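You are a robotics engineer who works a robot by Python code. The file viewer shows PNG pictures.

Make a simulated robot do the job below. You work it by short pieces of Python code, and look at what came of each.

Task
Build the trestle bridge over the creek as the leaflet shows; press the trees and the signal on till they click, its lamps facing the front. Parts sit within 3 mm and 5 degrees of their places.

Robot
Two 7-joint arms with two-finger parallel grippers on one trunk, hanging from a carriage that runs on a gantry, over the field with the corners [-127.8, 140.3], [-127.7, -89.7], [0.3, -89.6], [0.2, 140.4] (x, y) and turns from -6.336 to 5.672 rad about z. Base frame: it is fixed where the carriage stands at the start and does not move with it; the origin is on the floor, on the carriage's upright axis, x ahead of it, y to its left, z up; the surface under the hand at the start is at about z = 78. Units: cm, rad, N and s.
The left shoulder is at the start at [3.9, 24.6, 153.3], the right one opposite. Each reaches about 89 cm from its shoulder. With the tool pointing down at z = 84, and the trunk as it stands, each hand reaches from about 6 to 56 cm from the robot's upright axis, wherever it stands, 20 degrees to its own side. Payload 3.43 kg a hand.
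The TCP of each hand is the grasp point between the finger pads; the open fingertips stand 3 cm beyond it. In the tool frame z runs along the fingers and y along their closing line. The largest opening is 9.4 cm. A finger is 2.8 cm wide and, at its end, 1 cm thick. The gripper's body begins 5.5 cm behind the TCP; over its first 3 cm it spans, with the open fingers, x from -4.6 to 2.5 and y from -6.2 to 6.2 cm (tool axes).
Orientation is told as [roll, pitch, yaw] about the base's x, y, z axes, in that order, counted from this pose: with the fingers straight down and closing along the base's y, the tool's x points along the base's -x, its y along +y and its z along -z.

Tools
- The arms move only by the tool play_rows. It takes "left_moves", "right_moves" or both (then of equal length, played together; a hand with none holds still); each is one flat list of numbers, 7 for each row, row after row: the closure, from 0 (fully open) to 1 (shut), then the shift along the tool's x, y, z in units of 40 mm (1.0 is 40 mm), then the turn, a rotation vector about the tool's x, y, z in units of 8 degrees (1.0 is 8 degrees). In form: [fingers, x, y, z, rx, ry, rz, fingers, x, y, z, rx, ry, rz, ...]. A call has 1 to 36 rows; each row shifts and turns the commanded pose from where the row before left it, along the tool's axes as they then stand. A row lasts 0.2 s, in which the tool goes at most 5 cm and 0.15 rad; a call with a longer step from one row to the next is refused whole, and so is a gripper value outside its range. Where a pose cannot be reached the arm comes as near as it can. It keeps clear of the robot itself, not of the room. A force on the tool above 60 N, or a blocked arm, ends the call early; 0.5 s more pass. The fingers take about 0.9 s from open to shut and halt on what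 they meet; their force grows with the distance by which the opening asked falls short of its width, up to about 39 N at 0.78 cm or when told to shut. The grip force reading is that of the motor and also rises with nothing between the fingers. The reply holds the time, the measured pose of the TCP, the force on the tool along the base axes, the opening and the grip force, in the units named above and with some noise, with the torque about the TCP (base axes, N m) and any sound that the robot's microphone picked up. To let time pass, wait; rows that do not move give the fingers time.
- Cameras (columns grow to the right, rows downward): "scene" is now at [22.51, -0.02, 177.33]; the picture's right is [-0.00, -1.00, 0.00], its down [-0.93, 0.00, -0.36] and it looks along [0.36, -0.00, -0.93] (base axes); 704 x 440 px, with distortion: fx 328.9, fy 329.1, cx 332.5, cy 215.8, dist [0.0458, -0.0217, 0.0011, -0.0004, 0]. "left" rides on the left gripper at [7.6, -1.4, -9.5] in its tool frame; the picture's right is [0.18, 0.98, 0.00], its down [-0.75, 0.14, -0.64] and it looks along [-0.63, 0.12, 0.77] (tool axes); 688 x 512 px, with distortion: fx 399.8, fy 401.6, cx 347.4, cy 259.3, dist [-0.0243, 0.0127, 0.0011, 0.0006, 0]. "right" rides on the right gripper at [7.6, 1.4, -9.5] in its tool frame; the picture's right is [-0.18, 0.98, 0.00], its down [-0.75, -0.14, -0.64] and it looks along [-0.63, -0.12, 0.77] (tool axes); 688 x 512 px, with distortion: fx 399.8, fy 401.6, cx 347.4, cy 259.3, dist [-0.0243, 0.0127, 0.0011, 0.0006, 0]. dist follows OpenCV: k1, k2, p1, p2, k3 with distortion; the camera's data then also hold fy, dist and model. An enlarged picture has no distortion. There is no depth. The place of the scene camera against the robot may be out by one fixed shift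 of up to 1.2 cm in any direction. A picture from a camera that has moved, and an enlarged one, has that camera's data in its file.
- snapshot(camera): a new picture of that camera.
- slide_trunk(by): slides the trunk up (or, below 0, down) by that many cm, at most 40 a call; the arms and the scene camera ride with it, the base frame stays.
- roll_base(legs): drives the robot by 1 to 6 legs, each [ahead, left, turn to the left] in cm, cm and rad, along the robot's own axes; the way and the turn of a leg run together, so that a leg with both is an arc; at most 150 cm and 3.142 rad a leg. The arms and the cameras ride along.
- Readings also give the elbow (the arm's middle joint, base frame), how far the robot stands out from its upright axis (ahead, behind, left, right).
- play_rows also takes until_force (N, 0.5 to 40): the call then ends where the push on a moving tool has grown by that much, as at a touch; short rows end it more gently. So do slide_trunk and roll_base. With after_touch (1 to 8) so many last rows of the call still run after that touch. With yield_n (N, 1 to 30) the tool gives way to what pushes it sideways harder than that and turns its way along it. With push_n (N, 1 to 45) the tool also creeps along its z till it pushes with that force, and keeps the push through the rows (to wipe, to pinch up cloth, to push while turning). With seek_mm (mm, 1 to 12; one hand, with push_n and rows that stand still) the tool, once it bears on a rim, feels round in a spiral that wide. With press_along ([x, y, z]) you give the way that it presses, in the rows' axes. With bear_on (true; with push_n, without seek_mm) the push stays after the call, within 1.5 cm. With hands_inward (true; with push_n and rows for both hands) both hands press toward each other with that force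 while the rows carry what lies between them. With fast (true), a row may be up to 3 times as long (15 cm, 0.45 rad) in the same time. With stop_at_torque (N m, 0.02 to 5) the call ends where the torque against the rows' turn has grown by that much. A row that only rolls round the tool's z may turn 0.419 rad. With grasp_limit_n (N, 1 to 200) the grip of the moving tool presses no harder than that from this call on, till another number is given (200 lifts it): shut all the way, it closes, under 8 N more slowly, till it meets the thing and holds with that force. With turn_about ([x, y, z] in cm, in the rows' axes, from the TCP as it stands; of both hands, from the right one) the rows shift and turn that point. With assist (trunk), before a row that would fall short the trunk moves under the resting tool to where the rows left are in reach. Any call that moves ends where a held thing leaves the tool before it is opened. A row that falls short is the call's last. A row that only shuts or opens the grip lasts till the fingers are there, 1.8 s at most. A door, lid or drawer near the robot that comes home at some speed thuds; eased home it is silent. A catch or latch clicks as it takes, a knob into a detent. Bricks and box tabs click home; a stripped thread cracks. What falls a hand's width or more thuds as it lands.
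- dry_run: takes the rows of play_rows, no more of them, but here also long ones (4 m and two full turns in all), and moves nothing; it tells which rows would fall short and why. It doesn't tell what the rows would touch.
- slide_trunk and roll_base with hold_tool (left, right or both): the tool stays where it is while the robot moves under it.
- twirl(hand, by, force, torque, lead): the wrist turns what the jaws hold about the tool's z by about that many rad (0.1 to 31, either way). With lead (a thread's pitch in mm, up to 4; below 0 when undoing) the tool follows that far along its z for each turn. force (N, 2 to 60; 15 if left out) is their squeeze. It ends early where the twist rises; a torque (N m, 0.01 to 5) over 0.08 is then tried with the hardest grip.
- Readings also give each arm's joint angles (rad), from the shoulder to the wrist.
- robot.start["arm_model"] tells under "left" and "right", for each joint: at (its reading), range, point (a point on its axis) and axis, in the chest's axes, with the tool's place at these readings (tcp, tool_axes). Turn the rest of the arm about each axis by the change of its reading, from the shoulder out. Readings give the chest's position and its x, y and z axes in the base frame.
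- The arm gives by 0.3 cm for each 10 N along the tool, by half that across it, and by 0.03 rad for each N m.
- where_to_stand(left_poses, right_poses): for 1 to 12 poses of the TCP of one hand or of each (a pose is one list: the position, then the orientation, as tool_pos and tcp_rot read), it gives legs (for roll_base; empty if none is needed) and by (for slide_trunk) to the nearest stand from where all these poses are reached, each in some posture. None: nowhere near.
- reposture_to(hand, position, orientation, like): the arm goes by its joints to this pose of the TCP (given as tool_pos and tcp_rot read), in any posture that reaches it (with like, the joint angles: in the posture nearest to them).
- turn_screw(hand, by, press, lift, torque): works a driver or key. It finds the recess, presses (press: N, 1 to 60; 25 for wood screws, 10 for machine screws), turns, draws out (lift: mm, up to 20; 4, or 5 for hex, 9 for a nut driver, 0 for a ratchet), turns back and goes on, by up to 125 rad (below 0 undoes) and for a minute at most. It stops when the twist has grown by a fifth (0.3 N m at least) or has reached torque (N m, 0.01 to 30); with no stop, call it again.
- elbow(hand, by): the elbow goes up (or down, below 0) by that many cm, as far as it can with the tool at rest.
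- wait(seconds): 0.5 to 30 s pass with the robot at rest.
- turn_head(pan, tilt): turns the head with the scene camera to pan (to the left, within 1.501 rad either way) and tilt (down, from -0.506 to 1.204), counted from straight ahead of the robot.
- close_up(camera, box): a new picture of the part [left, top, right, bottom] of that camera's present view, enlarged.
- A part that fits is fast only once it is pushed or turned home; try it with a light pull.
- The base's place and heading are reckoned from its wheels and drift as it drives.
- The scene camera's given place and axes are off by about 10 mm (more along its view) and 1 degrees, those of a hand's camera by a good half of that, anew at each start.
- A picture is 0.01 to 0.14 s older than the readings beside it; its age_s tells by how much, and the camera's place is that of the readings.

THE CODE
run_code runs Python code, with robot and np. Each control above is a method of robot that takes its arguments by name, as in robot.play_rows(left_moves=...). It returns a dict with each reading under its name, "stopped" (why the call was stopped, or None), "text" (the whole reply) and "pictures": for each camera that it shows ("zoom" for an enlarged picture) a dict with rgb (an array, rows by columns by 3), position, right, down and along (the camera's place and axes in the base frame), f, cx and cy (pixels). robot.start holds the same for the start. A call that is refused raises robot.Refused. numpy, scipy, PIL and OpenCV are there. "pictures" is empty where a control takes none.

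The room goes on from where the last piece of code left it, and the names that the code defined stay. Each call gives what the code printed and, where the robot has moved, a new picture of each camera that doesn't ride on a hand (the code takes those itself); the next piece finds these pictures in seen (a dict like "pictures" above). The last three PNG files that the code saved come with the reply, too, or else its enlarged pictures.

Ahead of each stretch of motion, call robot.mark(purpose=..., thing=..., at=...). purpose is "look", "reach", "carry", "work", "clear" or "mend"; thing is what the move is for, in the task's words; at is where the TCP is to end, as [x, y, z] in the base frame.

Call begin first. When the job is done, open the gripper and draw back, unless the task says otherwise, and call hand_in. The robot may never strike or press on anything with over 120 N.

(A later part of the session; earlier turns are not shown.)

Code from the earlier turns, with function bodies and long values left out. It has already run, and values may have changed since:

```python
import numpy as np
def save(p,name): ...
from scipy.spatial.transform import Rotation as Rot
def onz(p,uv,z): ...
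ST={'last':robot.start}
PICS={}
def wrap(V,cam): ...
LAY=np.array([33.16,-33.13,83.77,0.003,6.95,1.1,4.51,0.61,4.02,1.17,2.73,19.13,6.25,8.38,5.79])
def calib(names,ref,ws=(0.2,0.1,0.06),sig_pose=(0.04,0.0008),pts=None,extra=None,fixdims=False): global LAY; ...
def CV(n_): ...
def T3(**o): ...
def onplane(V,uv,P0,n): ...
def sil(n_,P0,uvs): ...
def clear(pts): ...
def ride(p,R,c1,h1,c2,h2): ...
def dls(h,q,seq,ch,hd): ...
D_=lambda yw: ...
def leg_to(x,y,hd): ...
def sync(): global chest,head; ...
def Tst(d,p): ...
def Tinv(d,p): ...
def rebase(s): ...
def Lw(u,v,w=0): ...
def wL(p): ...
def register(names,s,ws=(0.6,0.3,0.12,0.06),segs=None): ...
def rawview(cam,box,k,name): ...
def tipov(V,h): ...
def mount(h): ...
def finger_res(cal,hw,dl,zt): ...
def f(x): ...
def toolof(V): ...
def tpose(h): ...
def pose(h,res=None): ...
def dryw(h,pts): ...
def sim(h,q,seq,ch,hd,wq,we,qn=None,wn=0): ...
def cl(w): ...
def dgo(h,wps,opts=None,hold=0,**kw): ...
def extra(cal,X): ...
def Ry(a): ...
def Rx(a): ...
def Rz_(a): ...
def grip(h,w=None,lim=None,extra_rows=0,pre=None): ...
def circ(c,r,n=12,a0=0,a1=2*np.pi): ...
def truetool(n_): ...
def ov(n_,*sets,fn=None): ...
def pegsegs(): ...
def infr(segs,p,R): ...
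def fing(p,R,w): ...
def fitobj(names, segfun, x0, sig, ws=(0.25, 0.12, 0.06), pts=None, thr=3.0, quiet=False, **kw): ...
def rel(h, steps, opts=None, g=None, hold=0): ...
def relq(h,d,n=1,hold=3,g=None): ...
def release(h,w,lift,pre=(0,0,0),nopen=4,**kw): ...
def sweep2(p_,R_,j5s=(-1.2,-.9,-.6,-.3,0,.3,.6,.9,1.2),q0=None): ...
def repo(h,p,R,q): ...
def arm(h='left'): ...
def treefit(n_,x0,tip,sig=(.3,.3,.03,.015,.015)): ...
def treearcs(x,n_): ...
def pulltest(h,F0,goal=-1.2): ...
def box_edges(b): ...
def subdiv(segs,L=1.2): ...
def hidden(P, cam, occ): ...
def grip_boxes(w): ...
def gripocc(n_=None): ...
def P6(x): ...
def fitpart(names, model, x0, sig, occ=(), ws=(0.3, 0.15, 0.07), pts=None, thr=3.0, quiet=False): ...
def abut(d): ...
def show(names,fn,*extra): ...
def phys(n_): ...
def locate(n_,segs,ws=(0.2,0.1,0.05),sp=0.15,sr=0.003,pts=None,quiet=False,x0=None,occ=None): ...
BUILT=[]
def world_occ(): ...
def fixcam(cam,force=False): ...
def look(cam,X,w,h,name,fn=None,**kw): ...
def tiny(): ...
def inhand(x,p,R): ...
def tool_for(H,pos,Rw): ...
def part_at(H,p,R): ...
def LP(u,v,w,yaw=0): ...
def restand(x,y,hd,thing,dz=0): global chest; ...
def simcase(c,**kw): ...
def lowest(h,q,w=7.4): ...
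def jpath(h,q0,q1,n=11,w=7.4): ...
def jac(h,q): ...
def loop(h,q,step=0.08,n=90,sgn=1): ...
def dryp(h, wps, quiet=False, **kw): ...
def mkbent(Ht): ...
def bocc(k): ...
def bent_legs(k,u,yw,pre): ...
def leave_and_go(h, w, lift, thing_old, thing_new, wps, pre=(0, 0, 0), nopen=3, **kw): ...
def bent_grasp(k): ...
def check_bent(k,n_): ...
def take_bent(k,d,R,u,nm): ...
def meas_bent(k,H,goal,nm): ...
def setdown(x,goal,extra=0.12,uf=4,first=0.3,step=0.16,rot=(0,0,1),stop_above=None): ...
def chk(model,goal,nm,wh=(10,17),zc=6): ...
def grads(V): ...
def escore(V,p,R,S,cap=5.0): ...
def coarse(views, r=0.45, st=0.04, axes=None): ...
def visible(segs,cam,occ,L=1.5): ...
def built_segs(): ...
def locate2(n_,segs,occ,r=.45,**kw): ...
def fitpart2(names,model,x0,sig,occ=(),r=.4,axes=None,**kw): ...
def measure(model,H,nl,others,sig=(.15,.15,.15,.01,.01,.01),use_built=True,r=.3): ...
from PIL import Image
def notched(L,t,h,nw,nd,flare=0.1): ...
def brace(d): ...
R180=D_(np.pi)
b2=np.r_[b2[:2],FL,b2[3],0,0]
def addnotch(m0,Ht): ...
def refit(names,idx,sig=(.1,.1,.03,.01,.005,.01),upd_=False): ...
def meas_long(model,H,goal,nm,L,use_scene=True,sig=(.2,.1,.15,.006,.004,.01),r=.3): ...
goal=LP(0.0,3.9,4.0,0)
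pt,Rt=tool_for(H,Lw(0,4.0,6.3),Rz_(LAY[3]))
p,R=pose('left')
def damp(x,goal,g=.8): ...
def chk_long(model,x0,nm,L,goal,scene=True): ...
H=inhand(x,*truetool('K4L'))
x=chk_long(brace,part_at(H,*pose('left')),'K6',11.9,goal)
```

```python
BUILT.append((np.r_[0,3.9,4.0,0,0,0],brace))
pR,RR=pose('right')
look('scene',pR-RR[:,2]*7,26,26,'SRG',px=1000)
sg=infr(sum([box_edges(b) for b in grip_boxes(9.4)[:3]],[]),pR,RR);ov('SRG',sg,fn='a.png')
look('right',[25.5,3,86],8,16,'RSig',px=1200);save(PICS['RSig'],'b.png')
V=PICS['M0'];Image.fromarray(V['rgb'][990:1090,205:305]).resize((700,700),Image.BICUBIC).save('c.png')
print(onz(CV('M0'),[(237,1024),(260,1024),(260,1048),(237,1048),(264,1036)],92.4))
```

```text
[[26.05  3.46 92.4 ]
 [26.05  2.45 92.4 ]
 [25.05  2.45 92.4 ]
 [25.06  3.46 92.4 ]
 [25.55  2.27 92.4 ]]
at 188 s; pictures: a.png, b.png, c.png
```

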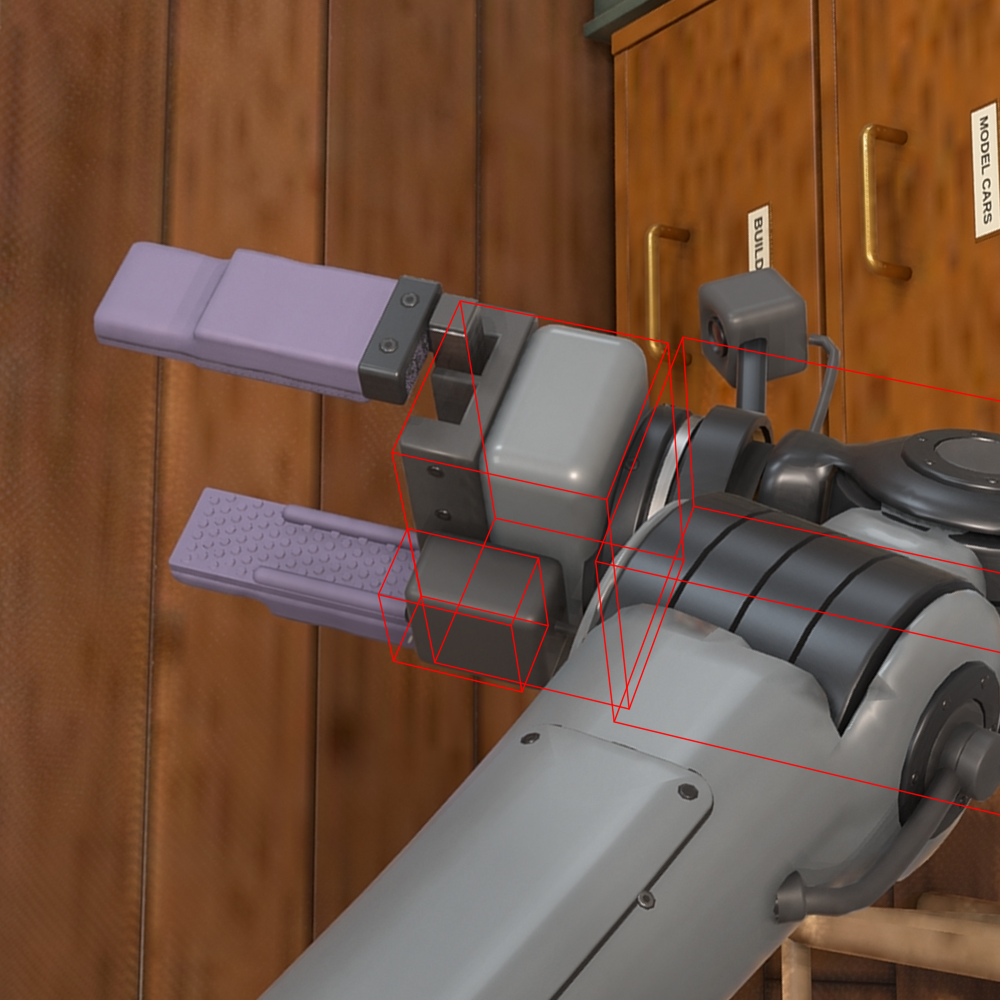

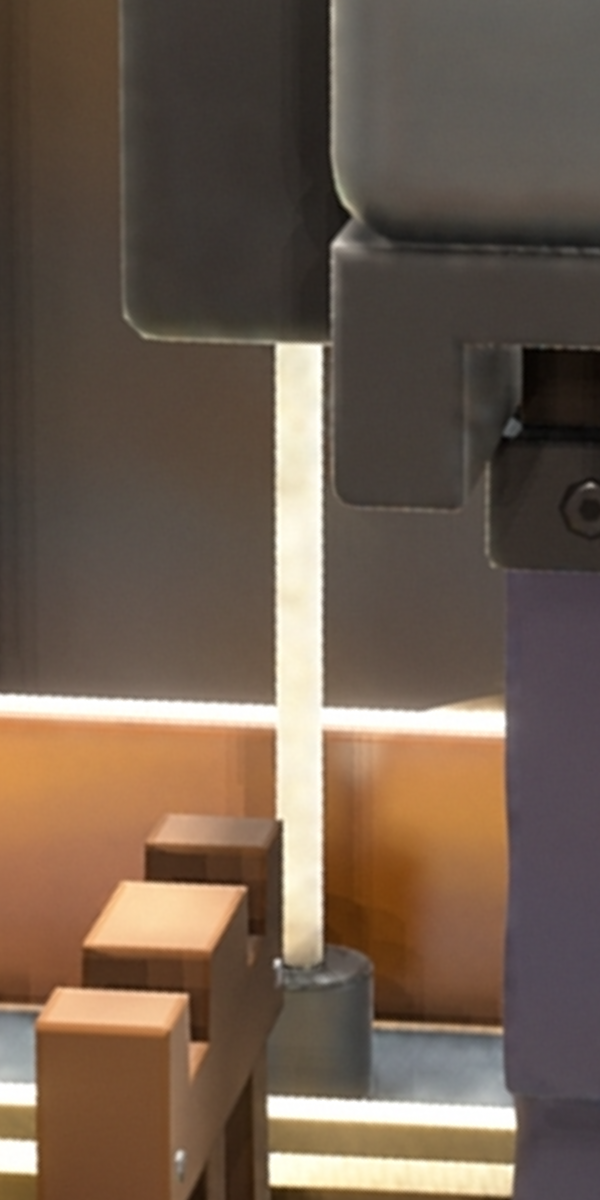

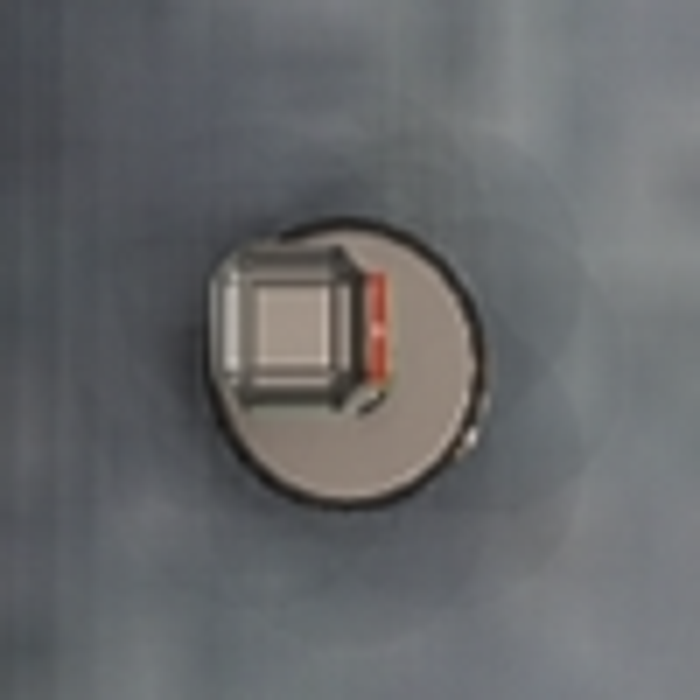

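```python
Rb=D_(np.pi+b2[3]);p,R=pose('left')
r=leave_and_go('left',2.4,3.0,'brace','brace',[((31,-20,93.0),R180,cl(2.4)),((b2[0]+.2,b2[1]-2.0,90),Rb,cl(2.4)),((b2[0],b2[1]-0.3,87.4),Rb,cl(2.4))],blend=3,nopen=2)
def sight(model,x0,nm,sig=(.1,.3,.2,.02,.002,.005),wh=(14,20)):
    look('left',x0[:3]+[-1,0,1],*wh,nm,px=1200,up=[-1,0,0])
    x=fitpart2([nm],model,x0[:6],sig,occ=[gripocc()],axes=[[0,1,0],[1,0,0]]);p,R=truetool(nm)
    print('part - tool',x[:3]-p,'yaw diff',np.degrees((x[3]-np.arctan2(R[1,0],R[0,0])+np.pi/2)%np.pi-np.pi/2).round(2),'seen - known',x[:3]-x0[:3]);show([nm],'a.png');return x,p,R
x,p,R=sight(brace,b2,'K7L')
look('scene',[26,-1,88],20,20,'K7S',px=900);save(PICS['K7S'],'b.png')
look('right',Lw(0,0,5),42,18,'RBR',px=2000);save(PICS['RBR'],'c.png')
```

```text
left pos [25.92 -3.33 87.14] rot [0.0, -0.003, 3.136] F [-0.1, -0.4, -0.7] M [0.0, 0.0, 0.0] w 2.38 gf 0.0 elb [44.94, 11.28, 133.48] stop None
   left joints allow a turn about the tool's z of: [2.443, -3.665]
   q [0.576, 1.229, -2.129, 2.093, -0.068, -0.803, -0.592] card clearance 15.8 tool [26.02 -3.41 87.35] chest z 146.04
fit {'K7L': (94, 0.96)} sd [0.1, 0.004, 0.083, 0.001, 0.002, 0.005]
part - tool [-0.11  0.37 -8.08] yaw diff 0.03 seen - known [-0.08 -0.05  0.16]
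locate fix_scene shift [-0.   -0.    0.05] rot [ 0.   -0.01 -0.  ] 405 in1 1.00
at 191 s; pictures: scene, a.png, b.png, c.png
```

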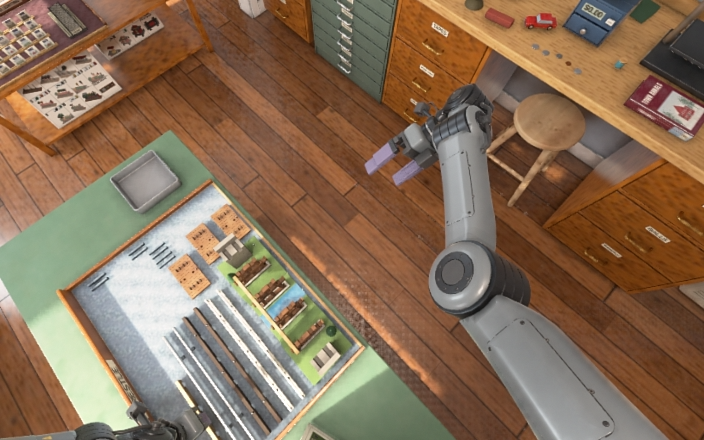

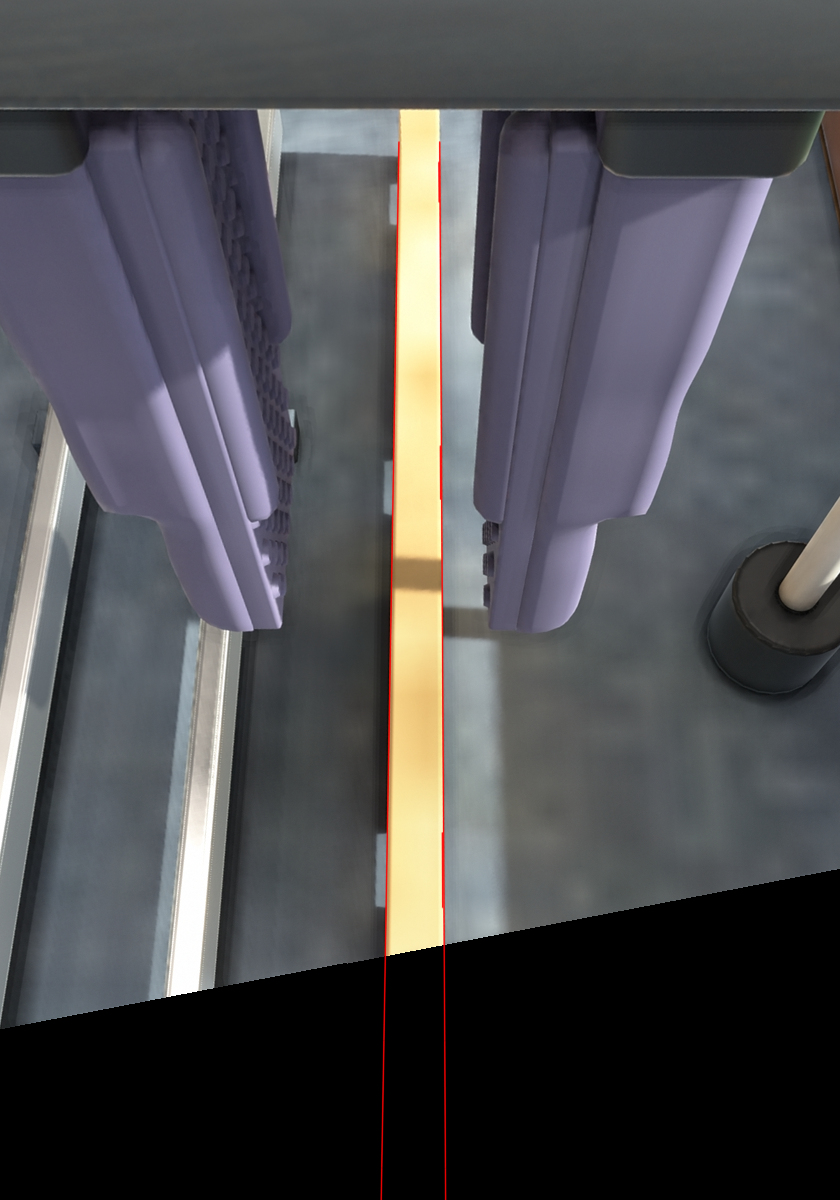

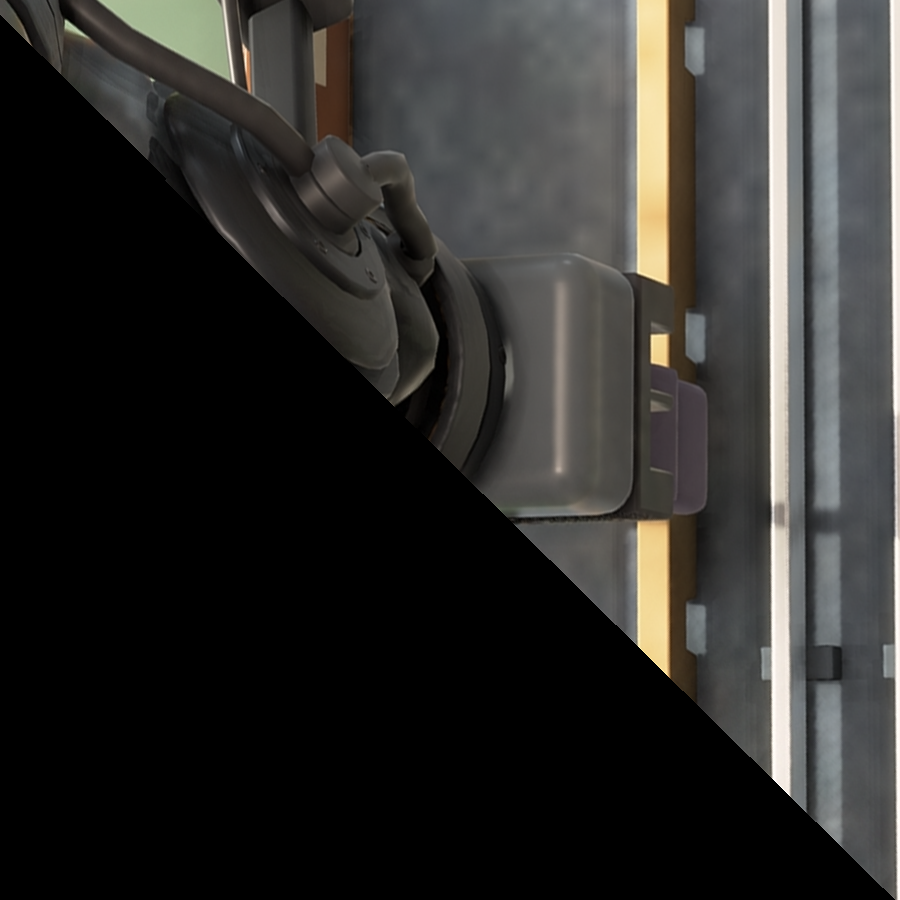

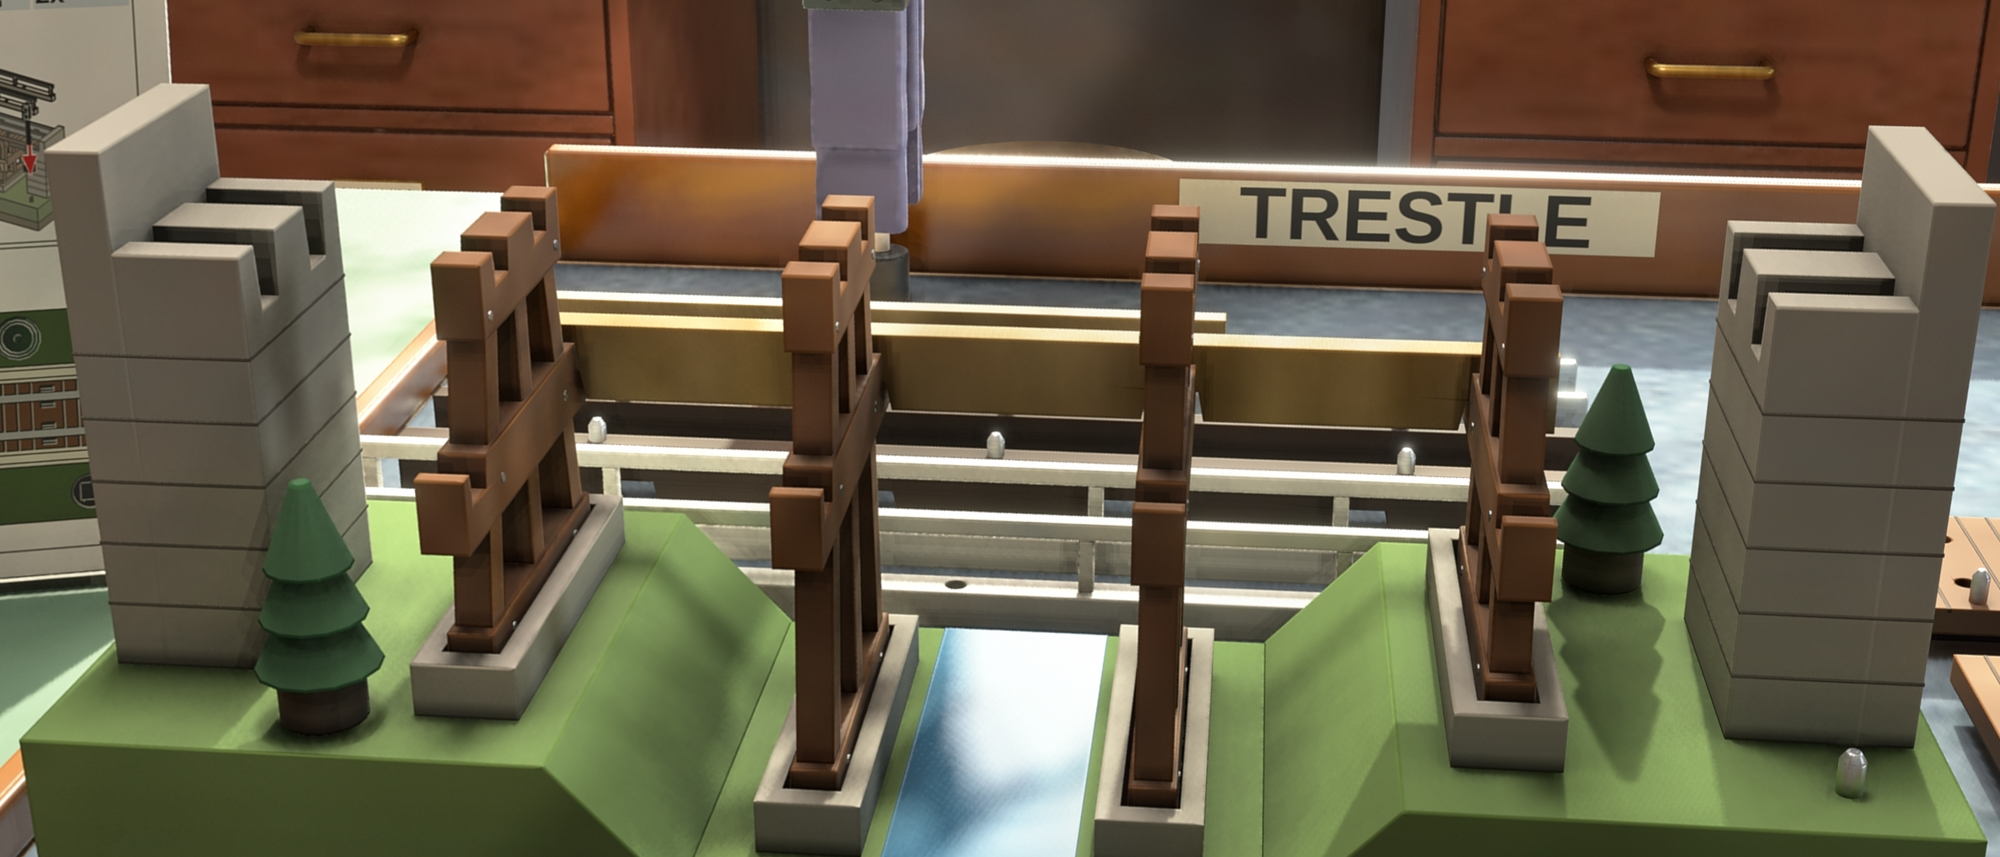

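```python
def descend(thing,d,uf=6):
    p,R=pose('left');robot.mark(purpose='reach',thing=thing,at=(p+d).tolist());dz=d[2]
    return rel('left',[([d[0],d[1],dz*.27],2),([0,0,dz*.6],3),([0,0,dz*.13],2)],{'until_force':uf},hold=1)
r=descend('brace',np.array([0,0.2,-4.6]))
x,p,R=sight(brace,b2,'K8L',wh=(10,14))
save(wrap(robot.snapshot(camera='left')['pictures']['left'],'left'),'b.png')
```

```text
left pos [25.95 -3.17 82.88] rot [0.0, -0.003, 3.136] F [0.8, 0.2, -0.5] M [0.01, -0.01, 0.02] w 2.38 gf 0.1 elb [44.71, 9.73, 130.38] stop None
   left joints allow a turn about the tool's z of: [2.618, -3.84]
   moved [-0.04  0.22 -4.5 ]
fit {'K8L': (97, 0.96)} sd [0.09, 0.003, 0.053, 0.001, 0.002, 0.005]
part - tool [-0.03  0.26 -3.57] yaw diff 0.03 seen - known [-0.04  0.06  0.17]
at 194 s; pictures: scene, a.png, b.png
```

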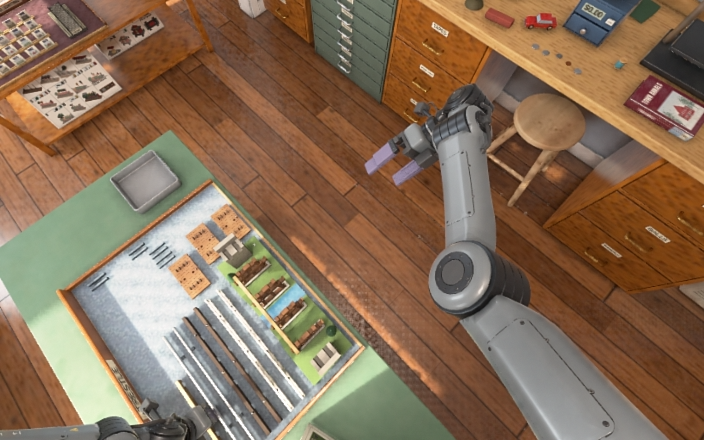

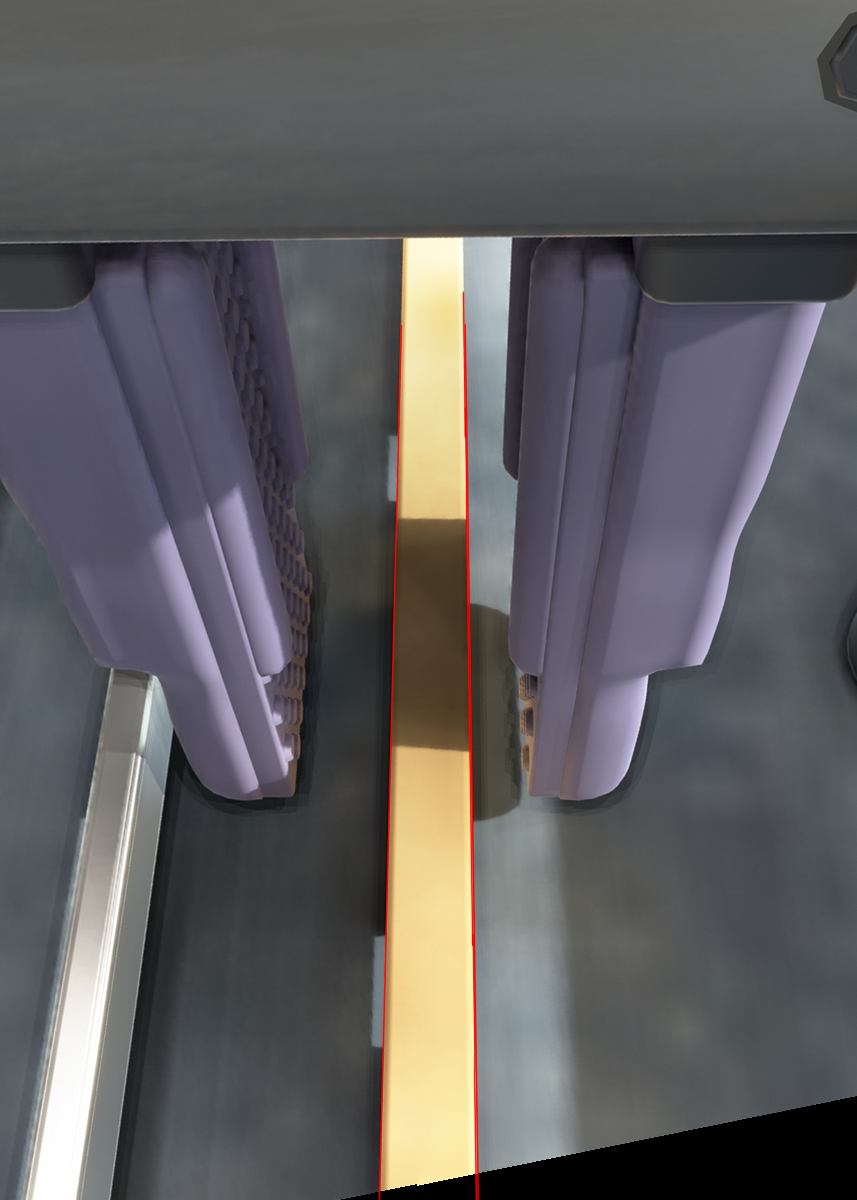

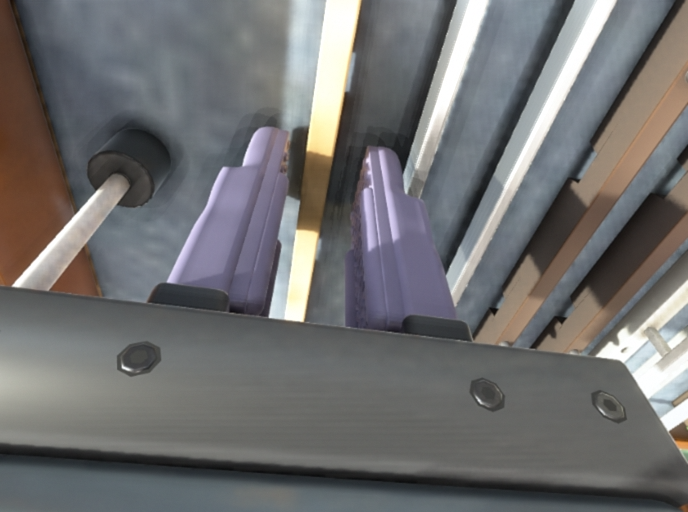

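```python
def take(model,x,nm,lim=20,pre=None):
    r=grip('left',None,lim,extra_rows=1,pre=pre)
    look('left',x[:3]+[1,0,1],10,14,nm,px=1000,up=[-1,0,0]);p,R=truetool(nm)
    x0=np.array(x[:6]);x0[:2]-=R[:2,1]*((x0[:3]-p)@R[:,1])
    x=fitpart([nm],model,x0,[.01,.05,.01,.004,.002,.002],occ=[gripocc()],ws=(.1,.05));H=inhand(x,p,R)
    print('in hand',H[0],np.degrees(Rot.from_matrix(H[1]).as_euler('xyz')));return H
H=take(brace,x,'K9L',pre=(0,.1,-.15))
goal=LP(0.0,-3.9,4.0,0)
pt,Rt=tool_for(H,Lw(0.15,-4.0,6.2),Rz_(LAY[3]));p,R=pose('left')
if 0.5<ST['last']['left_grip_width']<0.9:
    robot.mark(purpose='carry',thing='brace',at=(pt-[0,-0.1,2.2]).tolist())
    r=dgo('left',[(p+[0,-.5,5],R,1),((32.5,-20,98.5),Rt,1),((pt[0],pt[1]-.8,98.8),Rt,1),(pt+[0,-.3,1.5],Rt,1),(pt,Rt,1)],hold=1,blend=3)
    x=meas_long(brace,H,goal,'K10',11.9)
```

```text
left pos [25.96 -2.96 82.68] rot [-0.002, -0.003, 3.136] F [-0.6, 0.1, -0.1] M [-0.03, -0.01, 0.01] w 0.7 gf 32.8 elb [44.39, 9.79, 130.46] stop None
   left joints allow a turn about the tool's z of: [2.618, -3.84]
fit {'K9L': (36, 0.86)} sd [0.01, 0.009, 0.01, 0.002, 0.002, 0.002]
in hand [-0.01 -0.01  3.49] [-179.88    0.17    0.13]
left pos [ 33.68 -37.08  93.02] rot [0.002, -0.002, -3.139] F [-0.5, 0.4, -0.9] M [0.0, 0.06, 0.02] w 0.7 gf 32.2 elb [48.64, -15.25, 131.06] stop None
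   left joints allow a turn about the tool's z of: [3.665, -2.793]
locate fix_scene shift [ 0.    0.   -0.04] rot [-0.01 -0.   -0.01] 258 in1 0.95
locate K10L shift [ 0.11 -0.05  0.06] rot [ 0.05 -0.08 -0.19] 347 in1 0.67
fit {'K10L': (37, 0.7), 'K10R': (228, 0.83), 'K10S': (120, 0.92)} sd [0.003, 0.003, 0.002, 0.0, 0.002, 0.0]
  predicted [ 0.38 -4.16  6.13] [-0.06  0.09 -0.23]  fitted [ 0.2  -4.17  6.  ] [ 0.07  0.21 -0.12]
  off goal [ 0.2  -0.27  2.  ] [ 0.07  0.21 -0.12]
at 199 s; pictures: scene, a.png, b.png
```

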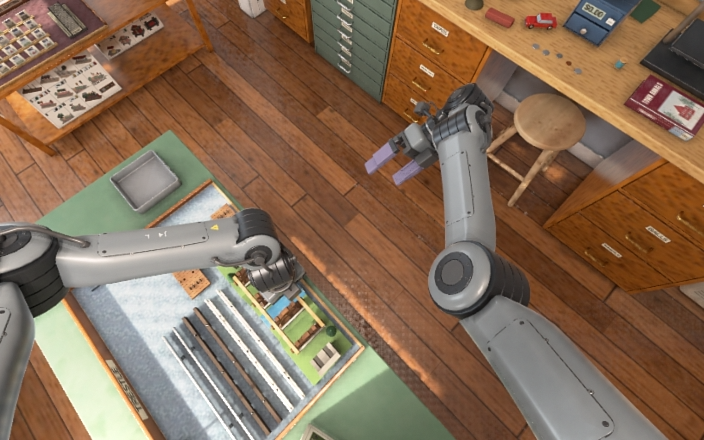

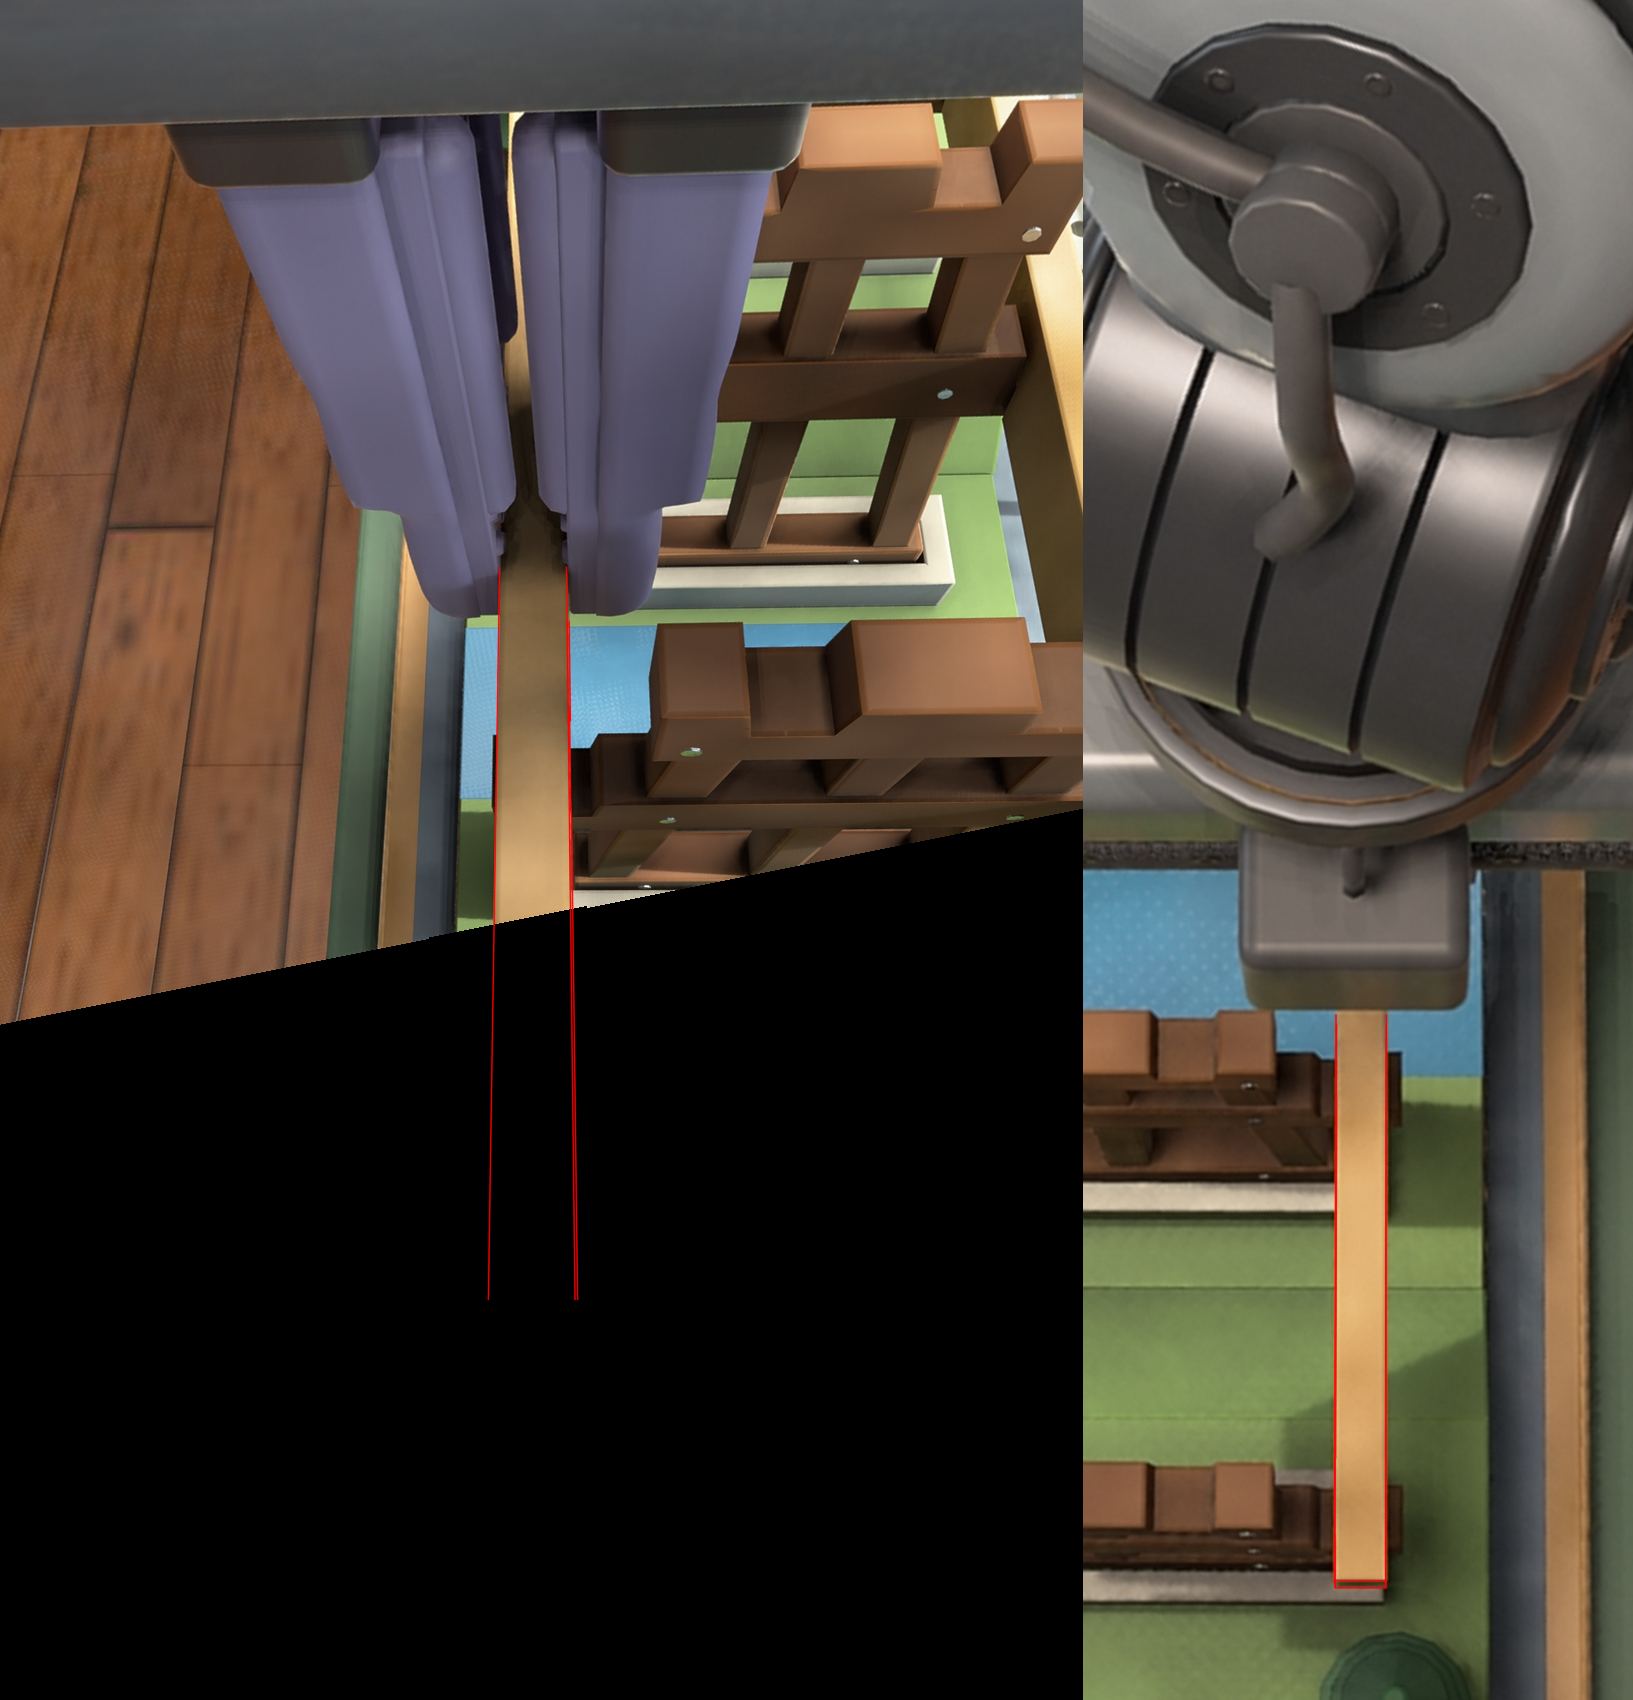

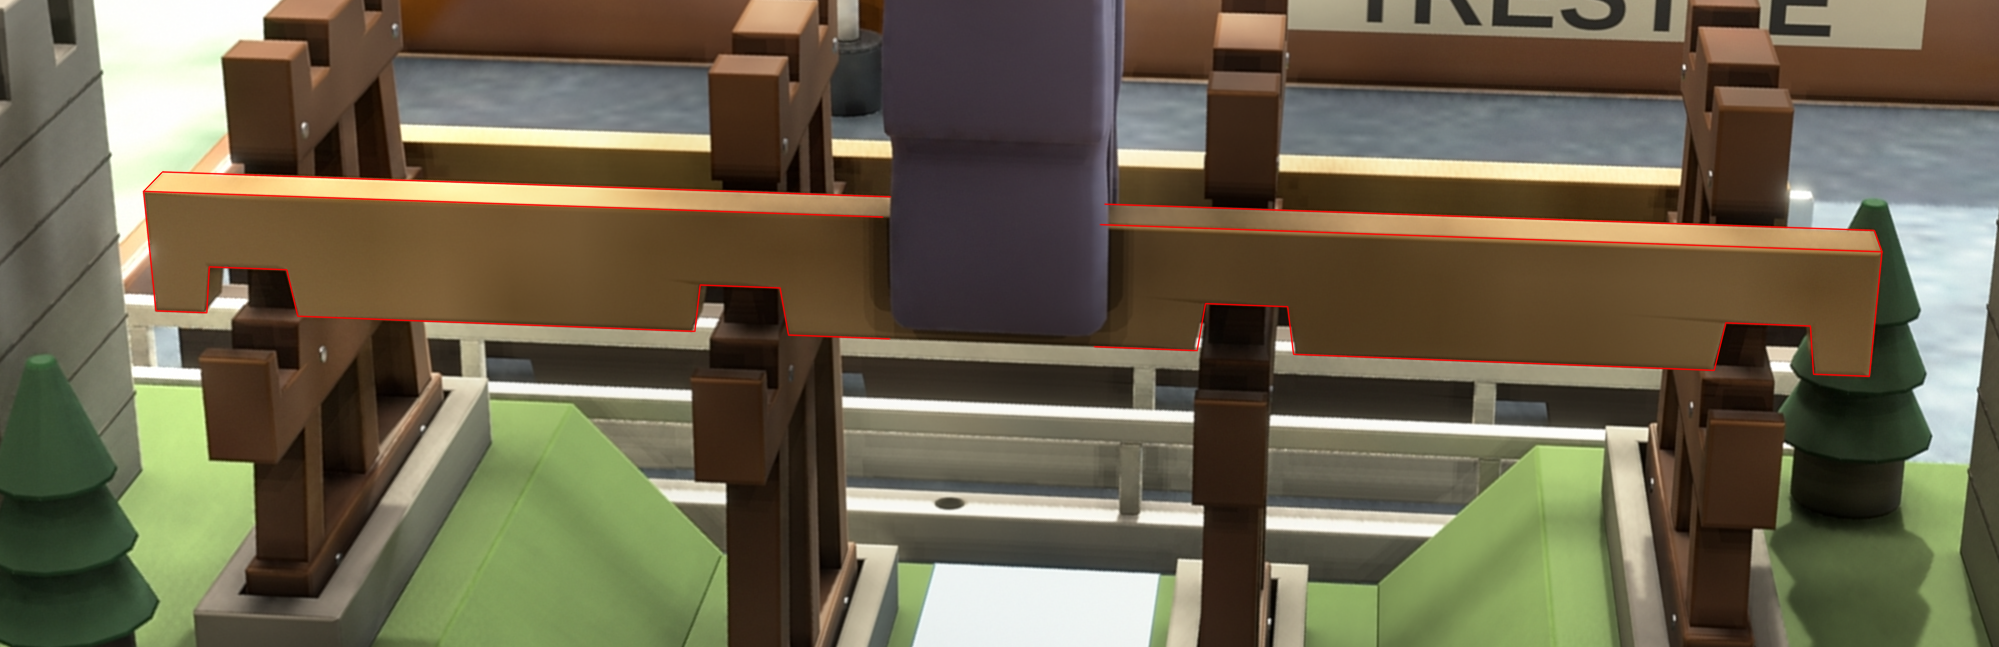

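```python
H=inhand(x,*truetool('K10L'))
def approach(x,goal,above,g=1.0,rot=(0,.7,.9),uf=4):
    p,R=pose('left');a,A_=P6(x);b,B_=P6(goal);w=Rot.from_matrix(B_@A_.T).as_rotvec()*np.array(rot)
    d=(b-a)-np.cross(w,a-p);d[:2]*=g;dz=-d[2]-above;print('correct',d[:2],'down',round(dz,2),'turn',np.degrees(w))
    return rel('left',[([d[0],d[1],-dz*.35],2,w),([0,0,-dz*.65],max(2,int(np.ceil(dz*.65/.3))))],{'until_force':uf},hold=1)
r=approach(x,goal,0.95,g=.9)
x=meas_long(brace,H,goal,'K11',11.9);tiny()
```

```text
correct [-0.17  0.24] down 1.05 turn [-0.    0.08 -0.06]
left pos [ 33.35 -36.96  92.13] rot [0.002, -0.002, -3.139] F [-0.1, 0.0, 1.1] M [0.04, -0.01, 0.04] w 0.7 gf 33.2 elb [48.51, -15.18, 130.48] stop None
   left joints allow a turn about the tool's z of: [3.665, -2.793]
   moved [-0.28  0.21 -1.1 ]
locate K11L shift [ 0.09 -0.05  0.1 ] rot [-0.09 -0.05 -0.1 ] 310 in1 0.65
fit {'K11L': (37, 0.76), 'K11R': (235, 0.84), 'K11S': (92, 0.84)} sd [0.003, 0.003, 0.002, 0.0, 0.002, 0.0]
  predicted [-0.1  -3.99  4.95] [ 0.17  0.11 -0.16]  fitted [-0.1  -3.99  4.93] [ 0.06  0.1  -0.16]
  off goal [-0.1  -0.09  0.93] [ 0.06  0.1  -0.16]
at 201 s; pictures: scene, a.png, b.png, t.png
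```

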